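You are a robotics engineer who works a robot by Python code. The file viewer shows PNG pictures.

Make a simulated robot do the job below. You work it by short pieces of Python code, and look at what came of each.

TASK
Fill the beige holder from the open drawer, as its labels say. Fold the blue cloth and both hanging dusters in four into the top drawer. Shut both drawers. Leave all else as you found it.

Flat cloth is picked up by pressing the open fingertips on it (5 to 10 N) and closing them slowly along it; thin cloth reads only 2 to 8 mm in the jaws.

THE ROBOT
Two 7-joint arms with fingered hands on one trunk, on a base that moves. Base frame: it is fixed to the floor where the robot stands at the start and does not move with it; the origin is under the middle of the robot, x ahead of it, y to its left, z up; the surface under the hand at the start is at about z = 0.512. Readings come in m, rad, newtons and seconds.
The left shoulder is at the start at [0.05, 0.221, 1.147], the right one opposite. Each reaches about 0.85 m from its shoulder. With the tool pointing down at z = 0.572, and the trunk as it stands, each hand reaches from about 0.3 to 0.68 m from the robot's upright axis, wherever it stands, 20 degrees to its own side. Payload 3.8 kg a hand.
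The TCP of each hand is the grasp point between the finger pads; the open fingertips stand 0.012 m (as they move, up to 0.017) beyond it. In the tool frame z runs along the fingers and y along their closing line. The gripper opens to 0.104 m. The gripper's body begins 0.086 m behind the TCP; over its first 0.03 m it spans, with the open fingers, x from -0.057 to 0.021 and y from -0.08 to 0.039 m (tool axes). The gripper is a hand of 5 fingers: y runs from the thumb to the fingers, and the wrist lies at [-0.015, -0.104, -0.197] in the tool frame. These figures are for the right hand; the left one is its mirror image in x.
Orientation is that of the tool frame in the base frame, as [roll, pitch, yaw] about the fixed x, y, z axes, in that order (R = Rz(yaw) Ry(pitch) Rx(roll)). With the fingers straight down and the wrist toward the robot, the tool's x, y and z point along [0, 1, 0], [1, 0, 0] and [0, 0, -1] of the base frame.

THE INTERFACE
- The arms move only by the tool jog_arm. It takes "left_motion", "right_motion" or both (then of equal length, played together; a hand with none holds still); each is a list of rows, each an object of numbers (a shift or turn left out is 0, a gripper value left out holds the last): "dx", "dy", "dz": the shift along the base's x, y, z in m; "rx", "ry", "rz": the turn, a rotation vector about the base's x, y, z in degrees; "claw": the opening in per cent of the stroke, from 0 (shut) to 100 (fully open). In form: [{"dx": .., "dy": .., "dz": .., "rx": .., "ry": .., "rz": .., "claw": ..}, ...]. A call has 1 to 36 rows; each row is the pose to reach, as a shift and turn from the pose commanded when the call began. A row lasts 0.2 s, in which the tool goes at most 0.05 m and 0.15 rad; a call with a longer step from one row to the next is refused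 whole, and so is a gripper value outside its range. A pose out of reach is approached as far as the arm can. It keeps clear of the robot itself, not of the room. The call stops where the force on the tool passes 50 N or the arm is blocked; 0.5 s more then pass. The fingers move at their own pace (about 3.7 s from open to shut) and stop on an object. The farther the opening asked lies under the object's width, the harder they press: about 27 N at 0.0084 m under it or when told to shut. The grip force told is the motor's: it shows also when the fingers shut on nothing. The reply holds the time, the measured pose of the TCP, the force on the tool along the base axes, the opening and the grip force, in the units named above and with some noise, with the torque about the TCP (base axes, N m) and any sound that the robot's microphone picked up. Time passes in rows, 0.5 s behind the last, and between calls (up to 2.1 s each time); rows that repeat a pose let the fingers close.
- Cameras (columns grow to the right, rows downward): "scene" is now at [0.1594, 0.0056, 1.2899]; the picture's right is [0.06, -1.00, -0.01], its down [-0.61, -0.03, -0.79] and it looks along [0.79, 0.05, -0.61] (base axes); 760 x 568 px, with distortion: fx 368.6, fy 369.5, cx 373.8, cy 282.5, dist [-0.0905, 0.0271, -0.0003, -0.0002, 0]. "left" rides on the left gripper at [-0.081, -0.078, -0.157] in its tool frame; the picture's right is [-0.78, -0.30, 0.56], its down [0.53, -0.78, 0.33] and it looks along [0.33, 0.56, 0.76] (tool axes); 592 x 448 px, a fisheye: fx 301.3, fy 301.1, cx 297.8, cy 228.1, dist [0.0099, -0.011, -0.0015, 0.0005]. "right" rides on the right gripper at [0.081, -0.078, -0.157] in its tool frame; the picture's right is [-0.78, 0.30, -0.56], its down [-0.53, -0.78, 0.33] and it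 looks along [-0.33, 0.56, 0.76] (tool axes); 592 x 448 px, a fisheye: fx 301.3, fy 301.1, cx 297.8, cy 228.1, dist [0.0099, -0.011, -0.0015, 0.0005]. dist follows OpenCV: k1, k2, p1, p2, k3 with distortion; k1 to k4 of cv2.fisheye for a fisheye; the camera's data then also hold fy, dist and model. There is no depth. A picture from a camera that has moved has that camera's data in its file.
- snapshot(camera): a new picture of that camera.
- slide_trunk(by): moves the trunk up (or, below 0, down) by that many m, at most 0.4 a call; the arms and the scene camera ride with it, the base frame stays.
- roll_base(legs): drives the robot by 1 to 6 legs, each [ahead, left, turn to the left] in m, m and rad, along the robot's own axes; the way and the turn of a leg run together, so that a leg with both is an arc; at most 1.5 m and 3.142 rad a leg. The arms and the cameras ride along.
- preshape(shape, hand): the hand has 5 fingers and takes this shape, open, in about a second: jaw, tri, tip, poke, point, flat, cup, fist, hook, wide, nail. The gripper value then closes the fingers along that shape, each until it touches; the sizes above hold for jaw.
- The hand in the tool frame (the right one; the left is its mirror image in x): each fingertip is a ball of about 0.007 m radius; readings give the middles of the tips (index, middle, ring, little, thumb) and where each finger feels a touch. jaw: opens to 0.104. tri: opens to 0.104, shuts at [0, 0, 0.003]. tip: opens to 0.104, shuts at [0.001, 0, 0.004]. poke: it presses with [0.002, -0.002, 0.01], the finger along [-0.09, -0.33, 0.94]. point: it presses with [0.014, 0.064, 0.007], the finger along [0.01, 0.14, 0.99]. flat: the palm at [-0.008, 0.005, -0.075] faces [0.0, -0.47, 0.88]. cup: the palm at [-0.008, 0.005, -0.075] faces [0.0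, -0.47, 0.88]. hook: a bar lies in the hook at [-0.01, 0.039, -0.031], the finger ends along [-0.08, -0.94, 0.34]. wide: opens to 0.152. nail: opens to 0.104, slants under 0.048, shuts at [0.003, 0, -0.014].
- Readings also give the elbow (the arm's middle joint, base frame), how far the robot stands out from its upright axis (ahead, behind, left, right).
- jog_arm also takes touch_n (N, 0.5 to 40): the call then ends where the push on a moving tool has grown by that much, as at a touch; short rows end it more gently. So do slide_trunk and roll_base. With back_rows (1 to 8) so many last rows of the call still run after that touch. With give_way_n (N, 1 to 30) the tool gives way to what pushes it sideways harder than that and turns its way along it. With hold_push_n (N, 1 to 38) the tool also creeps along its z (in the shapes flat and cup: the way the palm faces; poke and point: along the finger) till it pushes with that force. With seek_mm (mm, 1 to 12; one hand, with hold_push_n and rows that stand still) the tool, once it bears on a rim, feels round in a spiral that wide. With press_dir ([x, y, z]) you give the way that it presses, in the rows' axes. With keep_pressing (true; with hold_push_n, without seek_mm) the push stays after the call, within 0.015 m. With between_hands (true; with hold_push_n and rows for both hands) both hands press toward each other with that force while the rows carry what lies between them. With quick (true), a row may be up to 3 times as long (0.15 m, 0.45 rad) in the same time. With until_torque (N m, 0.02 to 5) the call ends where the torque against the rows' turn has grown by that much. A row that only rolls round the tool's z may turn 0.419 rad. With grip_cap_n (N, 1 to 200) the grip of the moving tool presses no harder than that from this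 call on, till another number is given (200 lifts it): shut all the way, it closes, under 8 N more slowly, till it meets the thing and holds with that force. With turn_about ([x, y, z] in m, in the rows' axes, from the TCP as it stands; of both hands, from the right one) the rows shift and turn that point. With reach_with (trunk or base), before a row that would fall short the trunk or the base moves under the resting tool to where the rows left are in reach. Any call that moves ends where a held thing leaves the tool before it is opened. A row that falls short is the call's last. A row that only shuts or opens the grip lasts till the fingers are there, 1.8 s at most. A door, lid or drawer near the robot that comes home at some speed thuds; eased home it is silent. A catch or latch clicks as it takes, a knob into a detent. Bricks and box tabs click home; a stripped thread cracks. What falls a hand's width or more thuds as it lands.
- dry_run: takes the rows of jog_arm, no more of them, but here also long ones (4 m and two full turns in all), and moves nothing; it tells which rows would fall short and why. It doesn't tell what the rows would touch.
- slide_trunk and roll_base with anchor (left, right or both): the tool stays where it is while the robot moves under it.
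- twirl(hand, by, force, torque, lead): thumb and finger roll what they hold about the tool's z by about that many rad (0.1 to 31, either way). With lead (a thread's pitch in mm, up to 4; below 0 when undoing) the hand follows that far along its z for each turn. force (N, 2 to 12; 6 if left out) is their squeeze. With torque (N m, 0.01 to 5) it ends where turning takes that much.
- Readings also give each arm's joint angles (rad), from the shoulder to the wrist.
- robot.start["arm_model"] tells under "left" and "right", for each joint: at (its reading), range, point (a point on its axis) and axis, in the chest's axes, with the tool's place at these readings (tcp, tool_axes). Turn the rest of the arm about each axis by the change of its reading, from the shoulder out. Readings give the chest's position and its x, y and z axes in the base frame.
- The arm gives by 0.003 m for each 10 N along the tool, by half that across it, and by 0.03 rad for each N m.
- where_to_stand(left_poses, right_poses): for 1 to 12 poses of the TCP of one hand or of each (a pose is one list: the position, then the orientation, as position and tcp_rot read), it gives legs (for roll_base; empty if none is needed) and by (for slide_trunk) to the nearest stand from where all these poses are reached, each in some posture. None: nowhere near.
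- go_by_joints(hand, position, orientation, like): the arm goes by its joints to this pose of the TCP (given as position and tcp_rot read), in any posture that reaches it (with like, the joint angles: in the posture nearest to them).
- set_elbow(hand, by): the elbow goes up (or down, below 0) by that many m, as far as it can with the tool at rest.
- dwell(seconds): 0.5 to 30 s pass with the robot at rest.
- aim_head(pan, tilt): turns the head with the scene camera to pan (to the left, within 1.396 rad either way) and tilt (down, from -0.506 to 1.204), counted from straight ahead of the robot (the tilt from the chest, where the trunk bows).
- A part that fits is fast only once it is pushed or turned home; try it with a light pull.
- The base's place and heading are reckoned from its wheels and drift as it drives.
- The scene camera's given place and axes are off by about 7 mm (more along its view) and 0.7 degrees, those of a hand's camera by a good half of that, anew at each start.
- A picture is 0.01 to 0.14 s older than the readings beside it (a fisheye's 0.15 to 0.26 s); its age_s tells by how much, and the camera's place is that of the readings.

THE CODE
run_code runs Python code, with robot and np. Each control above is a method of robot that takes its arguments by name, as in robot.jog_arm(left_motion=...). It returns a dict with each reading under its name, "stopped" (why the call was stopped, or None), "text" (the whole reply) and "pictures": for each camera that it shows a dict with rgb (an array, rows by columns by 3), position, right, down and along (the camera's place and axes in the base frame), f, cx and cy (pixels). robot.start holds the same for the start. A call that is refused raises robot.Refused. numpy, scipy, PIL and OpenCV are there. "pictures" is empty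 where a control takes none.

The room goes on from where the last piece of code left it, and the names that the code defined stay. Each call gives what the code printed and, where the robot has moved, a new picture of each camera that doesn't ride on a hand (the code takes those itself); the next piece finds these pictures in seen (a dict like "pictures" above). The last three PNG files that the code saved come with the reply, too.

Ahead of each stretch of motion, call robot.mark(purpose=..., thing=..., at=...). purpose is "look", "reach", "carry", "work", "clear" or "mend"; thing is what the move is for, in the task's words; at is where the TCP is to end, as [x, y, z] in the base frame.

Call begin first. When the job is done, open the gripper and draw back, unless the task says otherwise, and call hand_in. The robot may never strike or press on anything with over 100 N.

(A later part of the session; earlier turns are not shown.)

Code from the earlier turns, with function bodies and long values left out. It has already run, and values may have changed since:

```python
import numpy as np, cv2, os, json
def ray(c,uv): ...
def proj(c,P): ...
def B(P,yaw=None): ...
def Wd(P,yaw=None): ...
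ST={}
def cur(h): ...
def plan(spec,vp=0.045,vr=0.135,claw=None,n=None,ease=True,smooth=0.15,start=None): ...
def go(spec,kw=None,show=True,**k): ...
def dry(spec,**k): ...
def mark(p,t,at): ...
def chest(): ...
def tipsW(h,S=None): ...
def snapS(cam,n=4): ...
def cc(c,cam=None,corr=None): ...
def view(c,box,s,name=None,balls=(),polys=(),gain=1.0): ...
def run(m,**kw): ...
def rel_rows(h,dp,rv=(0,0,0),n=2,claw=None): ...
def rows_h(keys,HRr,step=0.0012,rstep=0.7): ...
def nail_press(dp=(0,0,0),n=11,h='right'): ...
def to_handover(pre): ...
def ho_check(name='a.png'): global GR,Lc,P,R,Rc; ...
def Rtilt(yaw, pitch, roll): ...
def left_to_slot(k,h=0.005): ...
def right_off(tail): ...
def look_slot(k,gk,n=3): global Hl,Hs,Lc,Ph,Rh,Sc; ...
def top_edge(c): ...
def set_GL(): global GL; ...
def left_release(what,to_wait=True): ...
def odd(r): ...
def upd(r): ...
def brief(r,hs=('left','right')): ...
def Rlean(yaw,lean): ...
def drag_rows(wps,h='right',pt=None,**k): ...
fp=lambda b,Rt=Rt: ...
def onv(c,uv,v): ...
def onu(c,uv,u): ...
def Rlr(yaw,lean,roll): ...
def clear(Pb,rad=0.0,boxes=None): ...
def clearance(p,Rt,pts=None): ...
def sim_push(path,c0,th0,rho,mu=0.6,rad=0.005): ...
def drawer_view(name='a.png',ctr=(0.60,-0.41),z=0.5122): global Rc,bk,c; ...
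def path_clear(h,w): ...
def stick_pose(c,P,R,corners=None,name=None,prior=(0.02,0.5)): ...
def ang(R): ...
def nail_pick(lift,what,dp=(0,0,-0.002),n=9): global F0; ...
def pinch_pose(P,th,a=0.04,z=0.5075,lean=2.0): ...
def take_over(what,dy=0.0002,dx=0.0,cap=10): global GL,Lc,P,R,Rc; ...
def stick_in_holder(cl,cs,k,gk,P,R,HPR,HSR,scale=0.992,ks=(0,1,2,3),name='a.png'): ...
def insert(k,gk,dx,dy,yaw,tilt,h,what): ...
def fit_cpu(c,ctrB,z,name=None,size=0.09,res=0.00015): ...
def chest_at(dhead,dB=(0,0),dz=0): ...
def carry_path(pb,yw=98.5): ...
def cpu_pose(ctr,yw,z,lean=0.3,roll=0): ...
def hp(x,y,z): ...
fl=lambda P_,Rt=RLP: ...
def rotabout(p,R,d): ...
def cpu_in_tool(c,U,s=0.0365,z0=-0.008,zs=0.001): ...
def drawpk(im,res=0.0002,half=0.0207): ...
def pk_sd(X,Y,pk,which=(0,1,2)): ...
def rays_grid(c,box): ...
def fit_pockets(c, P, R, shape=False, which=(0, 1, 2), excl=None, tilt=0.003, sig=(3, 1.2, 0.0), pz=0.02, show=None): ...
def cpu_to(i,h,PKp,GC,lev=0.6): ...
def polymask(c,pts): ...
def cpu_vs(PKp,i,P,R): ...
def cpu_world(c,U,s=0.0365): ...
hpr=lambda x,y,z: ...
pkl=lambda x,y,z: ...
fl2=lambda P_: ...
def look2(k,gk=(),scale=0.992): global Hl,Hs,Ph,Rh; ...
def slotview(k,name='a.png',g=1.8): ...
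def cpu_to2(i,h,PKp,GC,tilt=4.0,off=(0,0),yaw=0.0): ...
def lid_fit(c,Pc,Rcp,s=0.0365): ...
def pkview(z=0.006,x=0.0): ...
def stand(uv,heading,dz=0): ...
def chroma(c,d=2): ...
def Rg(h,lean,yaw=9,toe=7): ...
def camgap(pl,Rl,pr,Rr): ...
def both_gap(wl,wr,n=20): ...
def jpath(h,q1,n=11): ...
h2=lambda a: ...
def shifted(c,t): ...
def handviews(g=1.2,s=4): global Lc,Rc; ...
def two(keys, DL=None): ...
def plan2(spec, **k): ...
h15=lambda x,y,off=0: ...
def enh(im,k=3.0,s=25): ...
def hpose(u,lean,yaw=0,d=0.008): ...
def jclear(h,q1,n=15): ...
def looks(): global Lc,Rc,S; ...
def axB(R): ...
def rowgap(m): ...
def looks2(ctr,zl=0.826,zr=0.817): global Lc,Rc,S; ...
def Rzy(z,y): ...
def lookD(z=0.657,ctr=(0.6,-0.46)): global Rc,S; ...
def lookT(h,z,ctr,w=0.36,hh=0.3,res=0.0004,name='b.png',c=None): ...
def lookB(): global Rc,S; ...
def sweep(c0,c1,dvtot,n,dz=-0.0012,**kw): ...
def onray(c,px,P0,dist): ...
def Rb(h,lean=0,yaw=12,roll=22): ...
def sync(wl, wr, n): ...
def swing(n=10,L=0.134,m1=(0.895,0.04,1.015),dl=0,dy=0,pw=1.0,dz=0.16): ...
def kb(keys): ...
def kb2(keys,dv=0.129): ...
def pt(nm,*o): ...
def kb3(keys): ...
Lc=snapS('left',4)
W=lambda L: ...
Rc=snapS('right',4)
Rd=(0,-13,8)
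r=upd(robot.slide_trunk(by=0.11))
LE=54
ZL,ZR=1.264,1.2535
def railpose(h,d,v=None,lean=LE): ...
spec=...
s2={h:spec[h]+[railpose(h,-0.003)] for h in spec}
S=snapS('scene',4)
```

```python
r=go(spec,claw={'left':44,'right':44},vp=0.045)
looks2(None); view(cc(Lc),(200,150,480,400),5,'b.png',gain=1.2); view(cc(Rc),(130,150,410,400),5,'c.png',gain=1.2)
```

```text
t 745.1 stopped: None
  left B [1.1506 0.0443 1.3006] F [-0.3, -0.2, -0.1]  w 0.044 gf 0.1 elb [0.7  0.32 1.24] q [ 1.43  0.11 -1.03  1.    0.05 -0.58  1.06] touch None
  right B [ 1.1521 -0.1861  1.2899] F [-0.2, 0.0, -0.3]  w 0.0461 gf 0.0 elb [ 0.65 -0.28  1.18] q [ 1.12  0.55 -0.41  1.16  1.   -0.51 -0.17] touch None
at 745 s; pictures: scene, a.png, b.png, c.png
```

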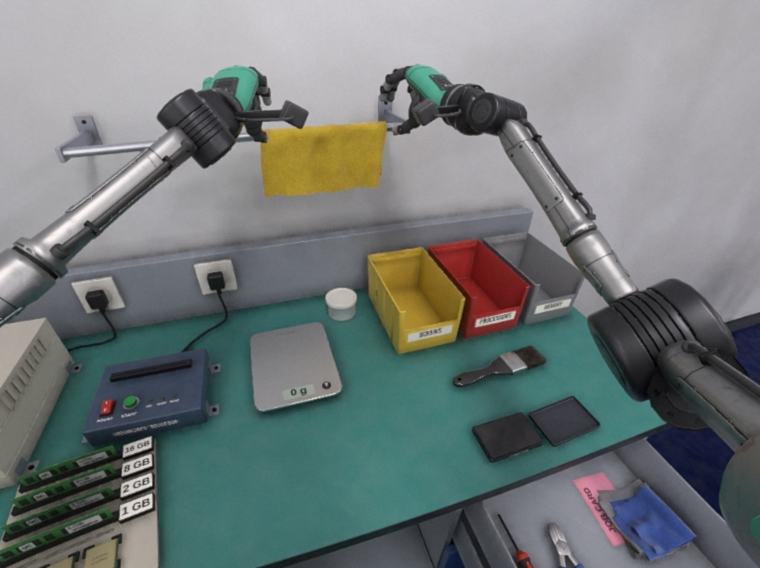

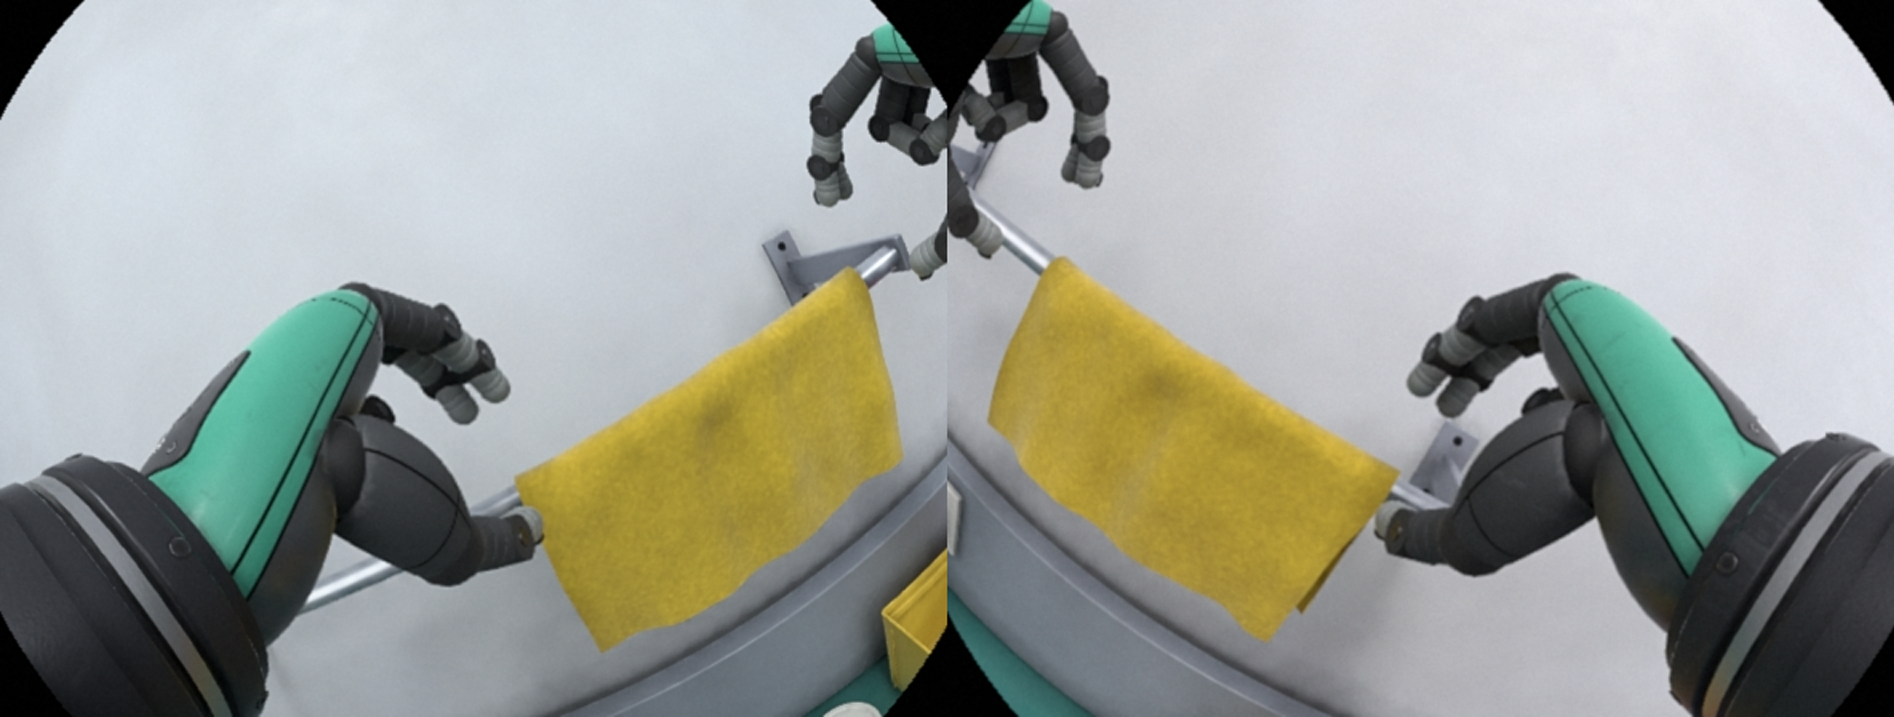

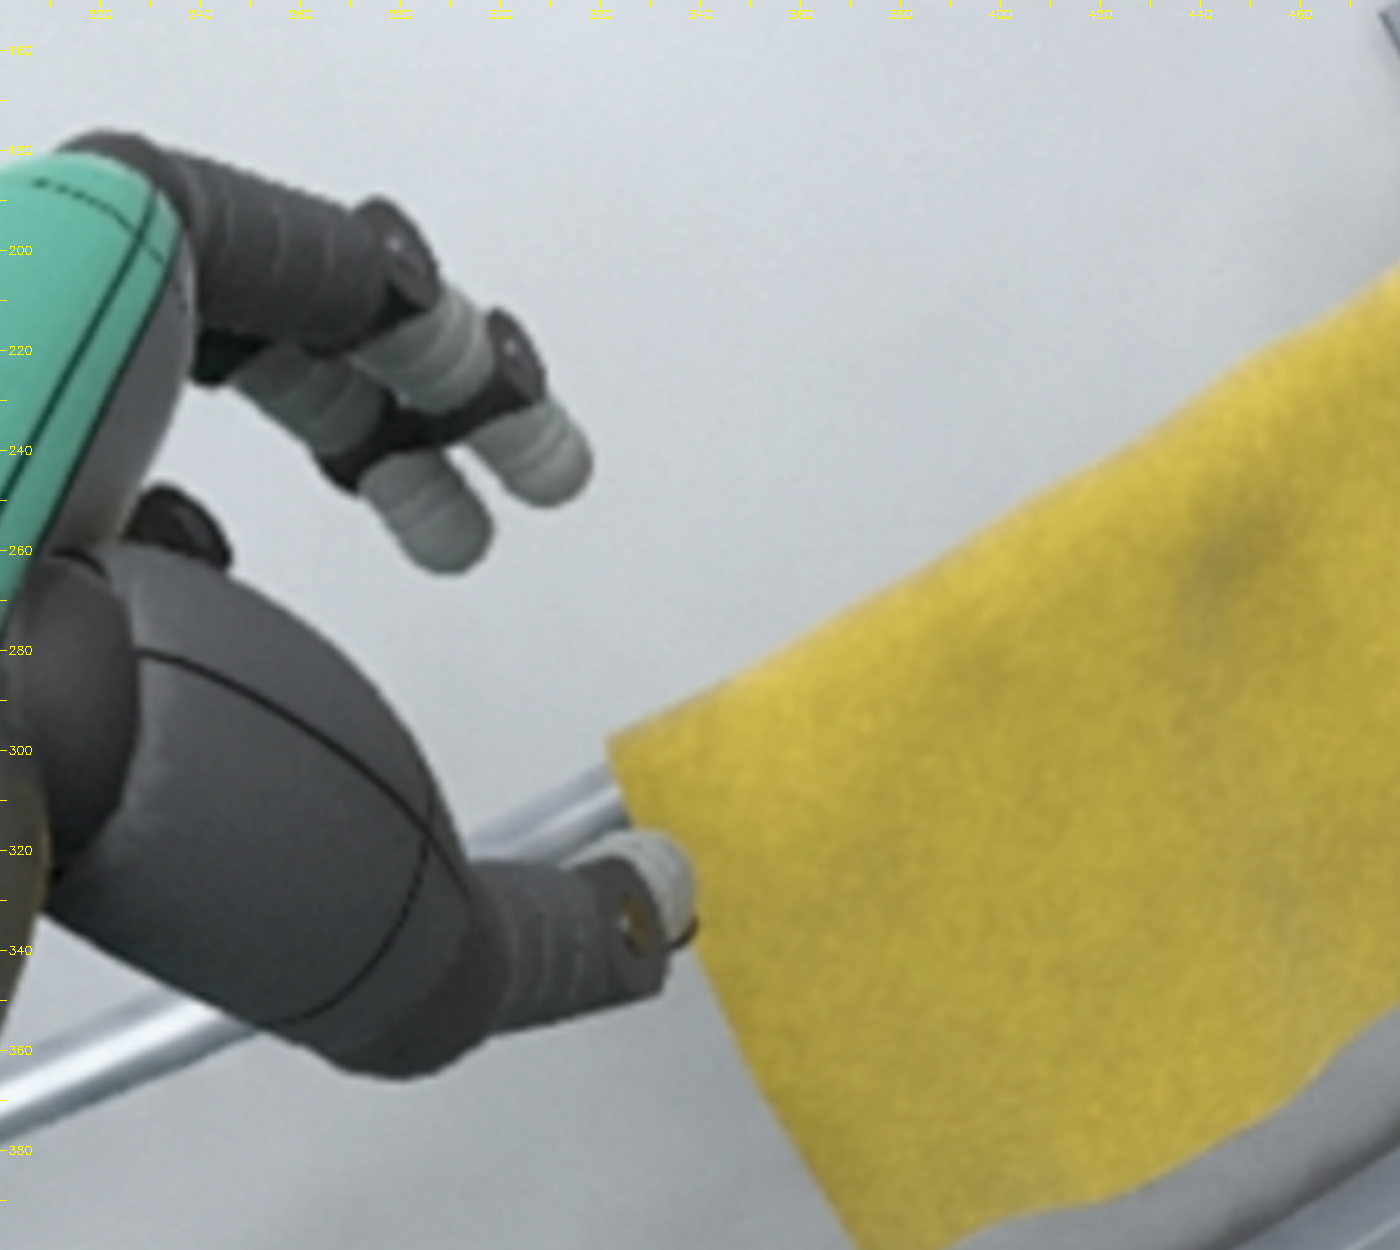

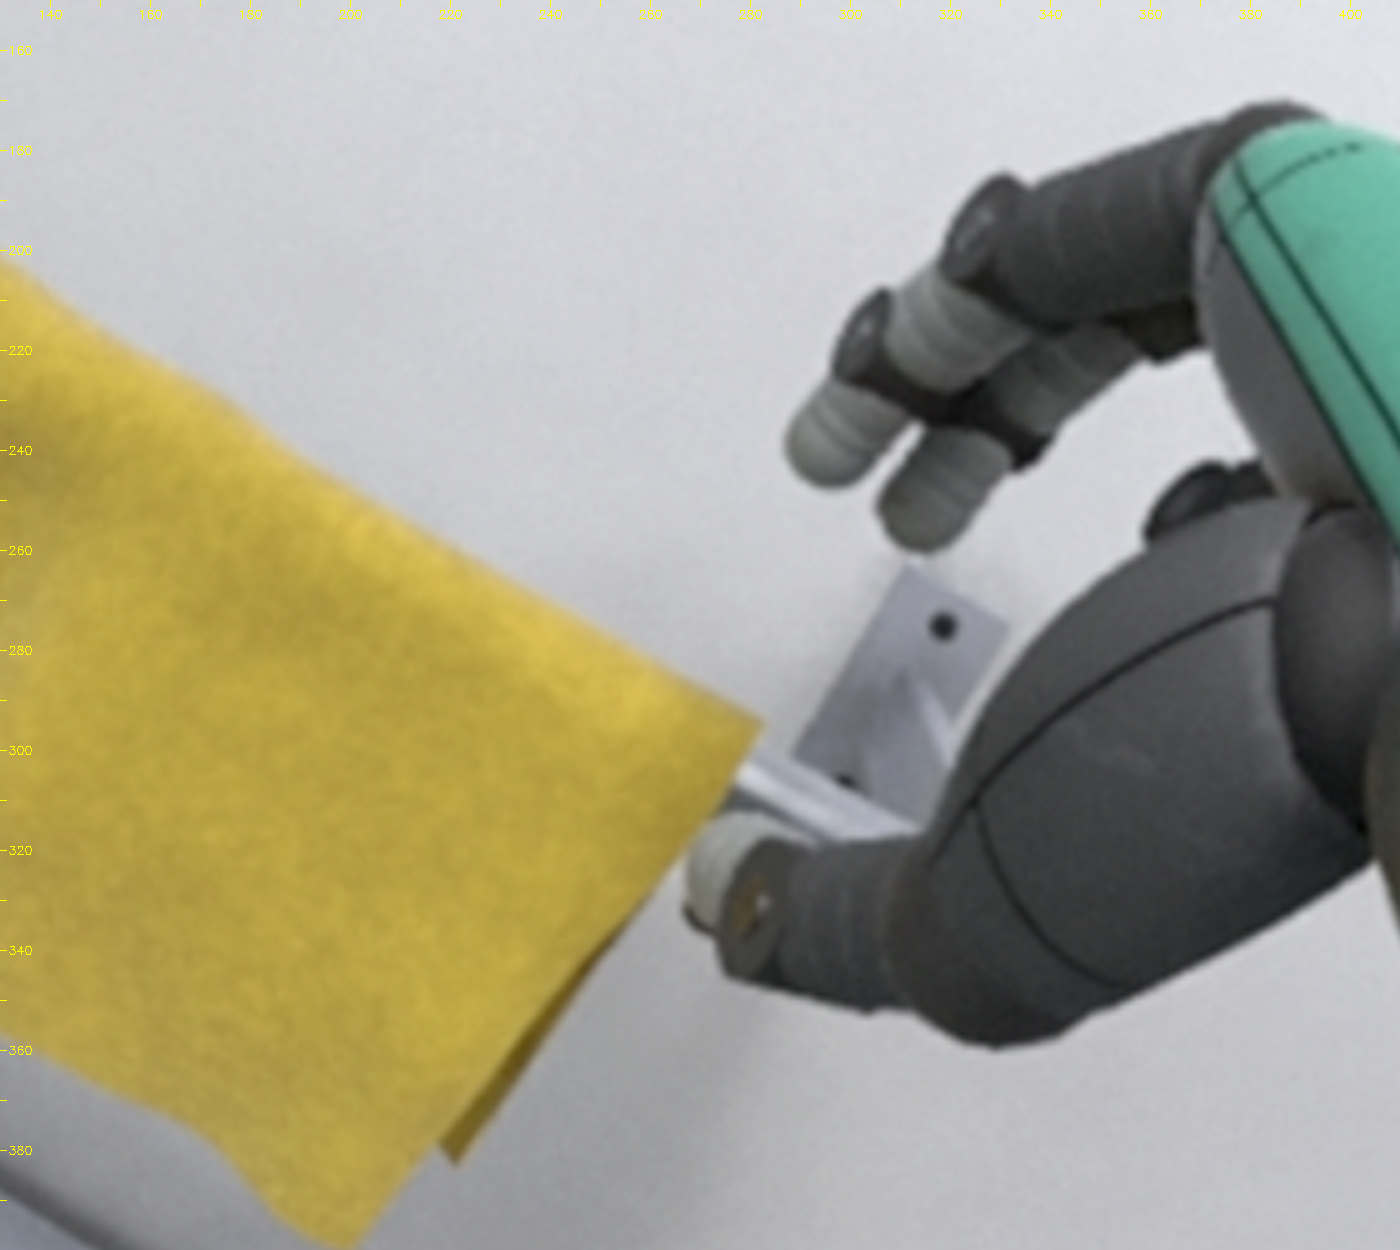

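```python
looks2(None); print('t',ST.get('time'),B(cur('left')[0]),B(cur('right')[0]))
cl,cr,cs=cc(Lc),cc(Rc),cc(S)
def onu(c,px,u):
    o=B(c['position']); d=B(np.ravel(ray(c,px))); return o+d*(u-o[0])/d[0]
# rail axis where the duster ends, and the lower corners
pt('left end axis',(cl,(324,309.5)),(cr,(62.5,166))); pt('right end axis',(cl,(539,173)),(cr,(278,306)))
pt('front low left',(cl,(376,408)),(cr,(26,261))); pt('front low right',(cl,(563.5,290)),(cr,(201,401)))
pt('front low right s',(cs,(378,187)),(cr,(201,401))); pt('back low right s',(cs,(380.5,175.5)),(cr,(221.5,383)))
for u in (1.19,1.197,1.204): print(u,'L',onu(cl,(324,309.5),u).round(4),onu(cl,(539,173),u).round(4),'R',onu(cr,(62.5,166),u).round(4),onu(cr,(278,306),u).round(4))
view(cl,(470,120,592,320),6,'b.png',gain=1.2); view(cr,(0,110,130,290),6,'c.png',gain=1.2)
```

```text
t 745.1 [1.1506 0.0443 1.3006] [ 1.1521 -0.1861  1.2899]
left end axis [1.2082 0.0517 1.2596] [0.0053, 0.0053]
right end axis [ 1.1992 -0.1921  1.2606] [0.0045, 0.0045]
front low left [1.2114 0.0594 1.141 ] [0.0023, 0.0023]
front low right [ 1.2054 -0.1789  1.1319] [0.002, 0.002]
front low right s [ 1.2018 -0.1736  1.1368] [0.0059, 0.0059]
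back low right s [ 1.2208 -0.1842  1.1544] [0.0053, 0.0053]
1.19 L [1.19   0.0487 1.2708] [ 1.19   -0.1832  1.2683] R [1.19   0.0377 1.2592] [ 1.19   -0.1906  1.2585]
1.197 L [1.197  0.0497 1.2686] [ 1.197  -0.1893  1.266 ] R [1.197  0.0437 1.2572] [ 1.197  -0.1918  1.2565]
1.204 L [1.204  0.0507 1.2665] [ 1.204  -0.1955  1.2638] R [1.204  0.0497 1.2553] [ 1.204  -0.1929  1.2545]
at 745 s; pictures: a.png, b.png, c.png
```

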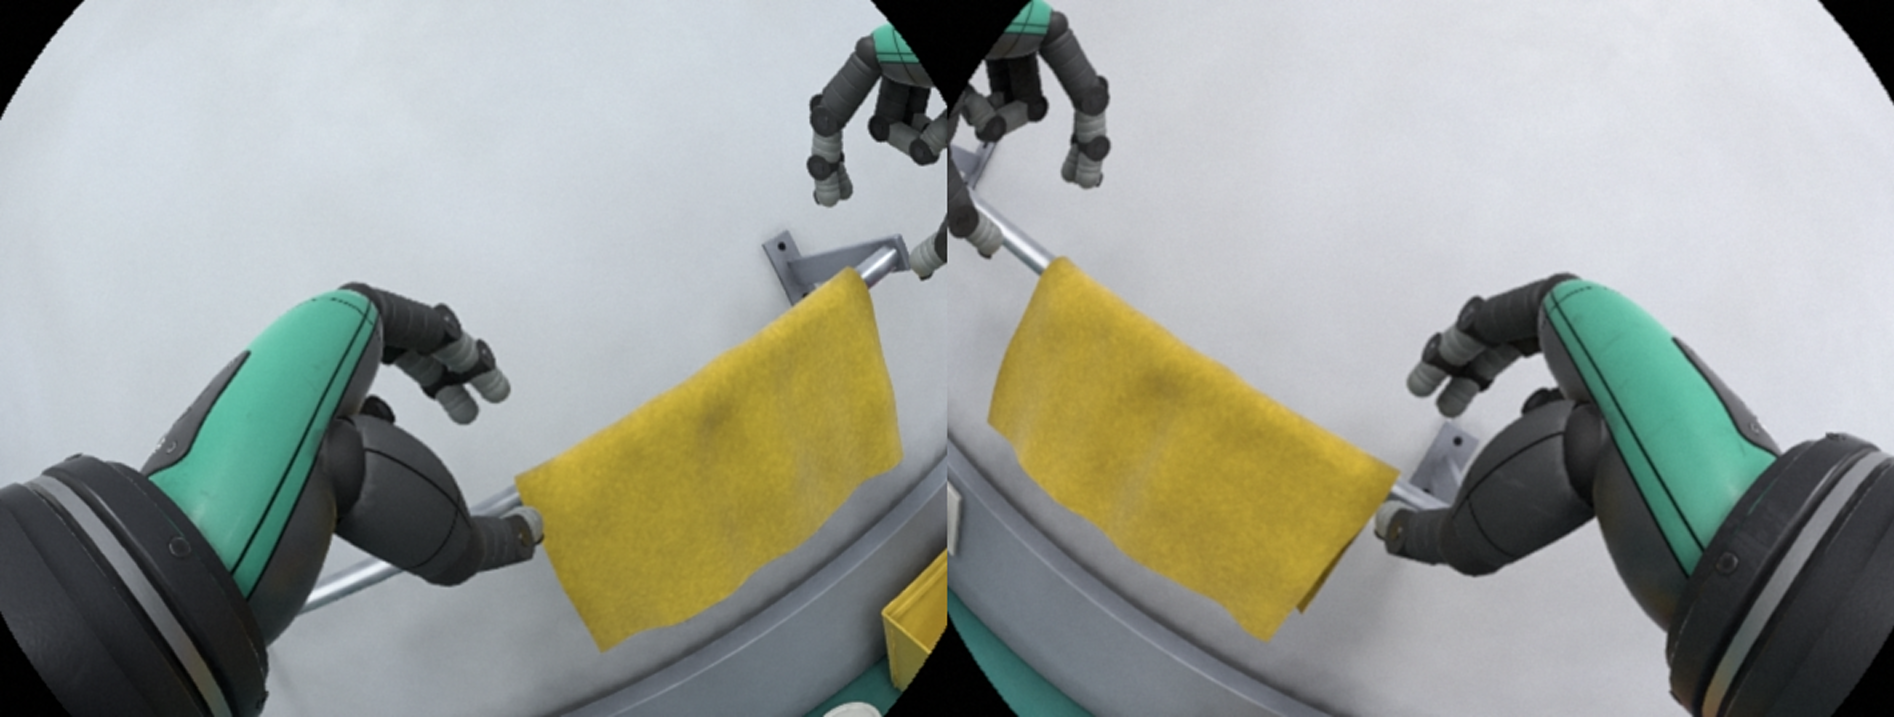

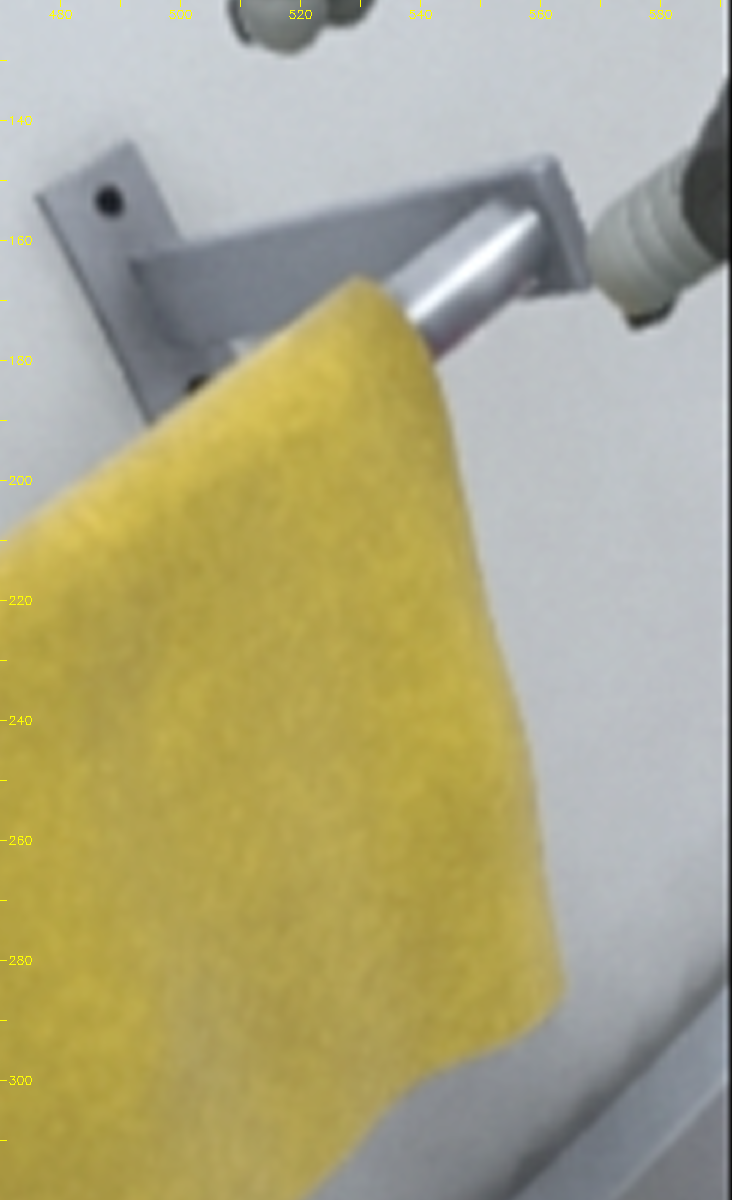

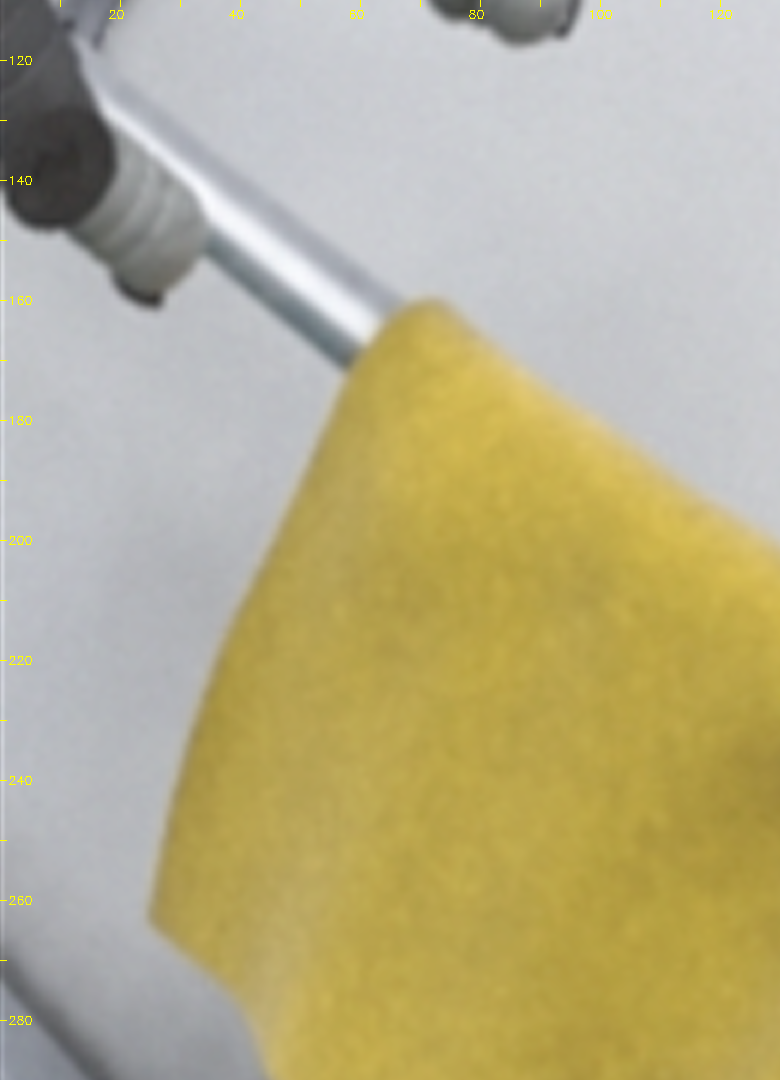

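```python
from scipy.optimize import least_squares
tl,tr=np.array(tipsW('left')),np.array(tipsW('right'))
print('pred in left cam',np.round([proj(cl,tr[i]) for i in (0,4)],1).tolist(),'pred in right cam',np.round([proj(cr,tl[i]) for i in (0,4)],1).tolist())
view(cl,(490,90,592,190),10,'a.png',gain=1.3); view(cr,(0,80,110,180),10,'b.png',gain=1.3)
```

```text
pred in left cam [[525.4, 129.0], [582.5, 170.5]] pred in right cam [[86.2, 97.3], [23.9, 136.5]]
at 745 s; pictures: a.png, b.png
```

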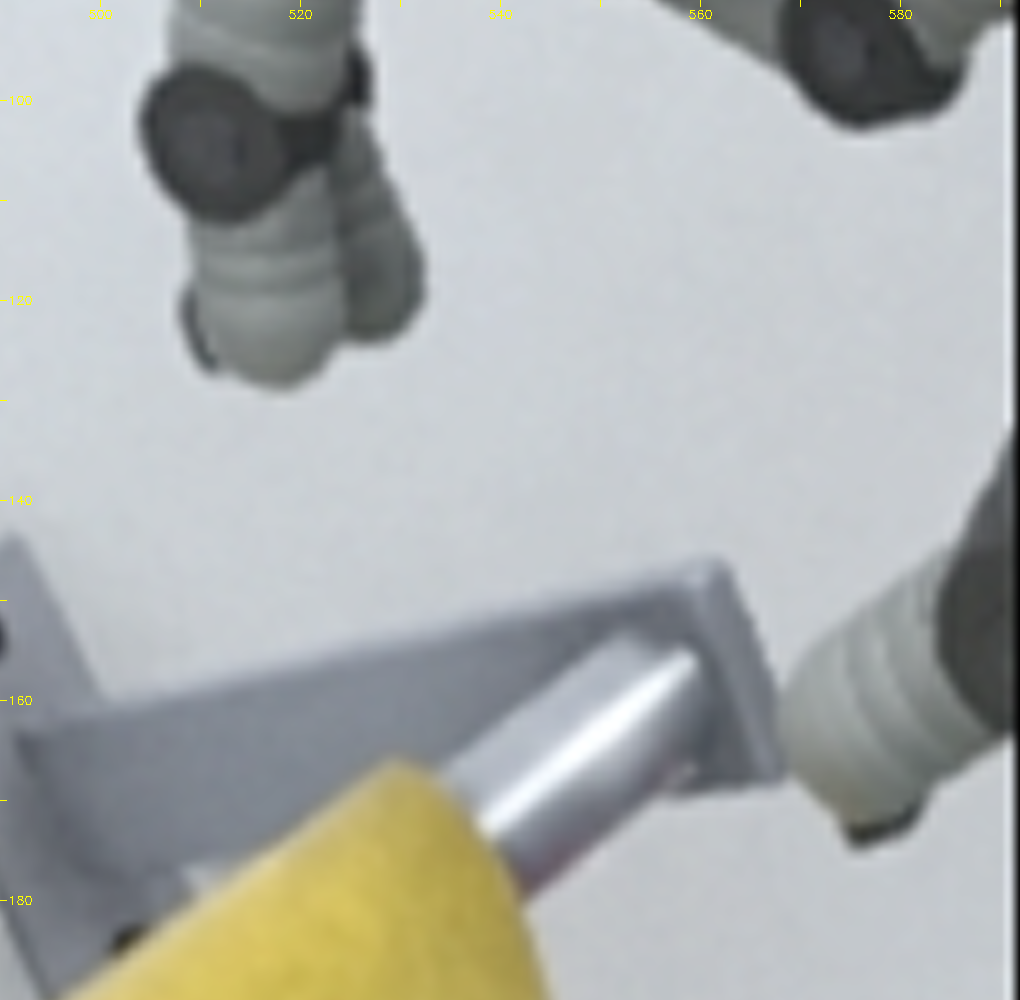

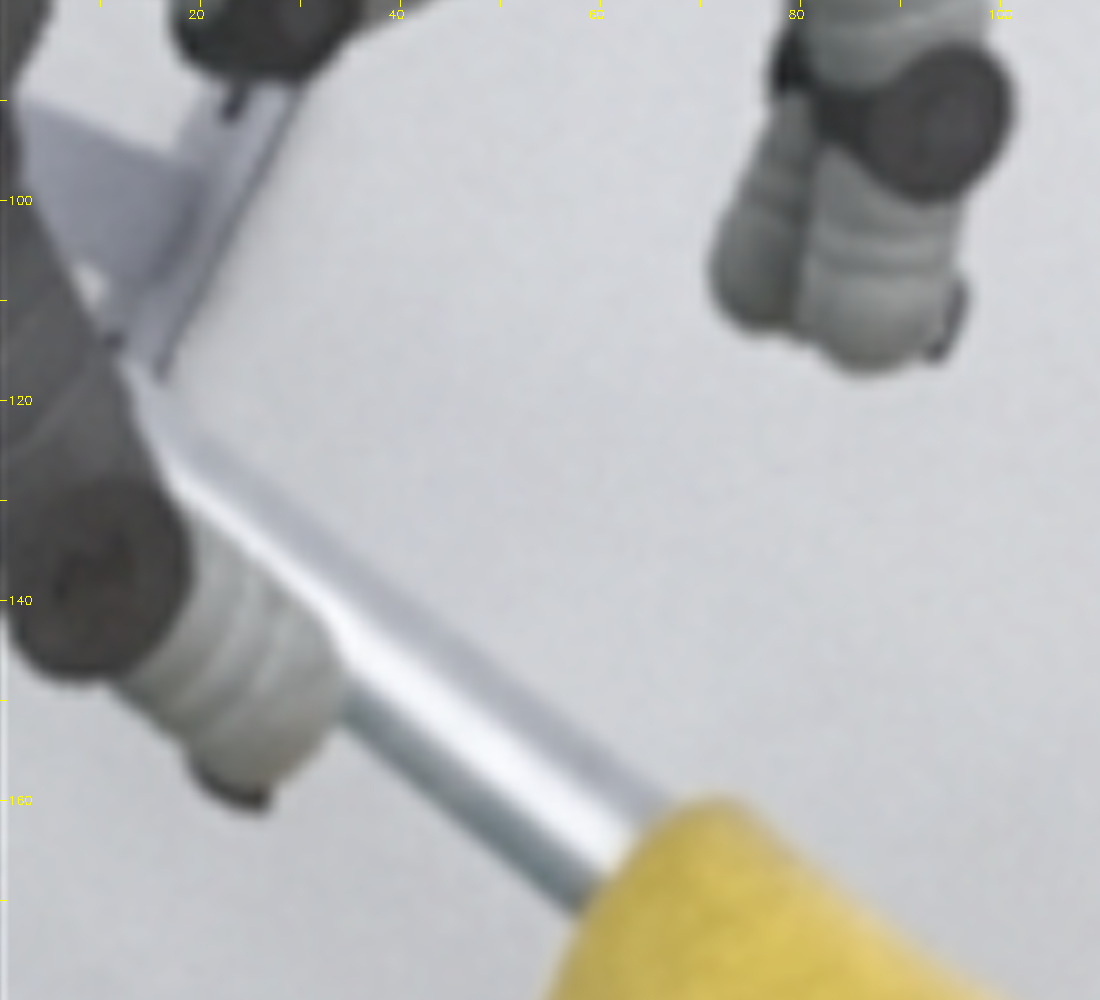

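```python
oL=[(tr[0],(517,121.5)),(tr[4],(576.5,163.5))]; oR=[(tl[0],(87.3,110)),(tl[4],(26,150))]
def res(d):
    d=Wd(d); return np.concatenate([np.ravel(proj(cl,P+d))-px for P,px in oL]+[np.ravel(proj(cr,P-d))-px for P,px in oR])
s=least_squares(res,np.zeros(3)); dlt=s.x; print('left minus right frame',dlt.round(4),s.fun.round(1))
cr2=dict(cr); cr2['position']=np.array(cr['position'])+Wd(dlt)
a=pt('left end (left frame)',(cl,(324,309.5)),(cr2,(62.5,166))); b=pt('right end (left frame)',(cl,(539,173)),(cr2,(278,306))); print('width',np.linalg.norm(a-b),'right end in right frame',(b-dlt).round(4))
a2=pt('crest left',(cl,(321.5,297.5)),(cr2,(72,160))); b2=pt('crest right',(cl,(530,166)),(cr2,(282.5,294))); print(np.linalg.norm(a2-b2))
pt('front low left',(cl,(376,408)),(cr2,(25,263))); pt('front low right',(cl,(564,285)),(cr2,(201,401)))
pt('screw',(cl,(488.3,153.5)),(cr2,(318.6,275.3)))
for h in ('left','right'): print(h,B(railpose(h,-0.003)[0]).round(4))
```

```text
left minus right frame [-0.0022  0.0069  0.0087] [ 0.5  0.6  0.3  0.4 -0.1  0.2 -0.6  0.7]
left end (left frame) [1.1938 0.0493 1.2679] [0.0016, 0.0016]
right end (left frame) [ 1.191  -0.1842  1.2671] [0.0008, 0.0008]
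width 0.23359519536688303 right end in right frame [ 1.1933 -0.1912  1.2584]
crest left [1.2008 0.047  1.2761] [0.0014, 0.0014]
crest right [ 1.199  -0.1836  1.2756] [0.0009, 0.0009]
0.2305546068855087
front low left [1.1962 0.0565 1.1547] [0.0009, 0.0009]
front low right [ 1.1927 -0.1708  1.1482] [0.0014, 0.0014]
screw [ 1.3276 -0.2302  1.289 ] [0.0018, 0.0018]
left [1.1947 0.0308 1.2657]
right [ 1.1947 -0.1717  1.2552]
at 745 s; pictures: none, as the robot has not moved
```

```python
AX={'left':np.array([1.2015,0.029,1.265]),'right':np.array([1.2035,-0.172,1.256])}
def railpose2(h,d,lean=LE):
    R=Rg(h,lean); return (Wd(AX[h]+d*axB(R)[2]),R)
spec={h:[railpose2(h,-0.03),railpose2(h,-0.003)] for h in AX}
t=dry(spec,vp=0.012)['text']
if t.startswith('every row'):
    mark('reach','hanging duster',spec['right'][-1][0]); r=go(spec,vp=0.012,kw=dict(touch_n=5))
    looks2(None)
```

```text
7 rows: every row is in reach
left fingertips at the last pose, as now bent (base frame): [[1.192, 0.247, 1.289], [1.193, 0.265, 1.288], [1.125, 0.286, 1.291], [1.119, 0.297, 1.294], [1.156, 0.255, 1.24]]
right fingertips at the last pose, as now bent (base frame): [[1.227, 0.073, 1.281], [1.234, 0.058, 1.279], [1.179, 0.012, 1.283], [1.178, -0.001, 1.285], [1.197, 0.052, 1.231]]
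t 748.1 stopped: None
  left B [1.1995 0.0297 1.2672] F [0.2, -0.2, -0.3]  w 0.044 gf 0.0 elb [0.69 0.23 1.27] q [ 1.55 -0.18 -1.08  0.36 -0.09 -0.26  1.23] touch None
  right B [ 1.2004 -0.172   1.2573] F [-0.4, 0.2, -0.4]  w 0.0461 gf 0.0 elb [ 0.67 -0.23  1.2 ] q [ 1.24  0.4  -0.44  0.8   1.24 -0.4  -0.53] touch None
at 748 s; pictures: scene, a.png
```

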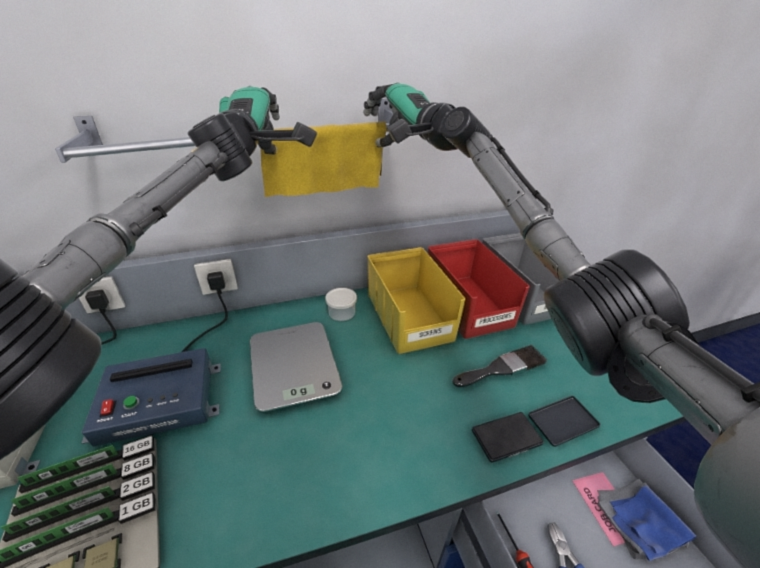

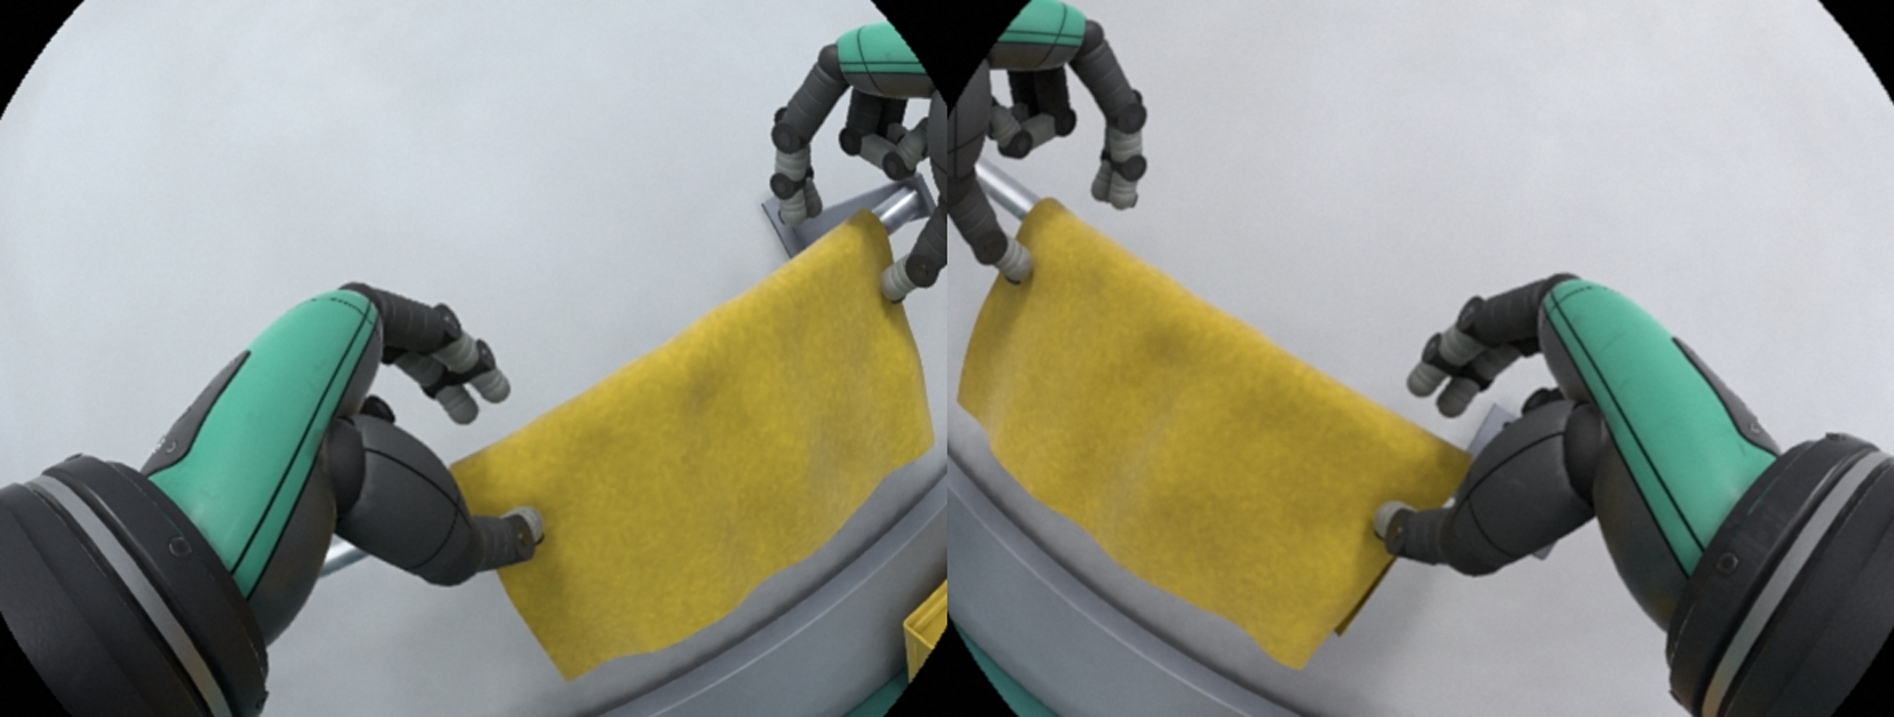

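```python
rows=[{'claw':0},{'claw':0}]
r=run({'left_motion':rows,'right_motion':rows},grip_cap_n=5)
looks2(None); view(cc(Lc),(220,200,420,360),6,'b.png',gain=1.2); view(cc(Rc),(190,200,390,360),6,'c.png',gain=1.2)
```

```text
t 750.6 stopped: None
  left B [1.1976 0.0287 1.2702] F [-2.5, 0.5, 5.0] [-0.17, 0.46, 2.11] w 0.0074 gf 4.6 elb [0.69 0.23 1.27] q [ 1.56 -0.18 -1.08  0.36 -0.1  -0.26  1.23] touch [None, None, None, None, [0.0018, -0.0116, 0.0072]]
  right B [ 1.1991 -0.1728  1.2591] F [2.5, -0.4, 2.1] [0.58, 0.09, 0.85] w 0.0069 gf 5.4 elb [ 0.67 -0.23  1.2 ] q [ 1.24  0.4  -0.44  0.8   1.24 -0.4  -0.53] touch None
at 755 s; pictures: scene, a.png, b.png, c.png
```

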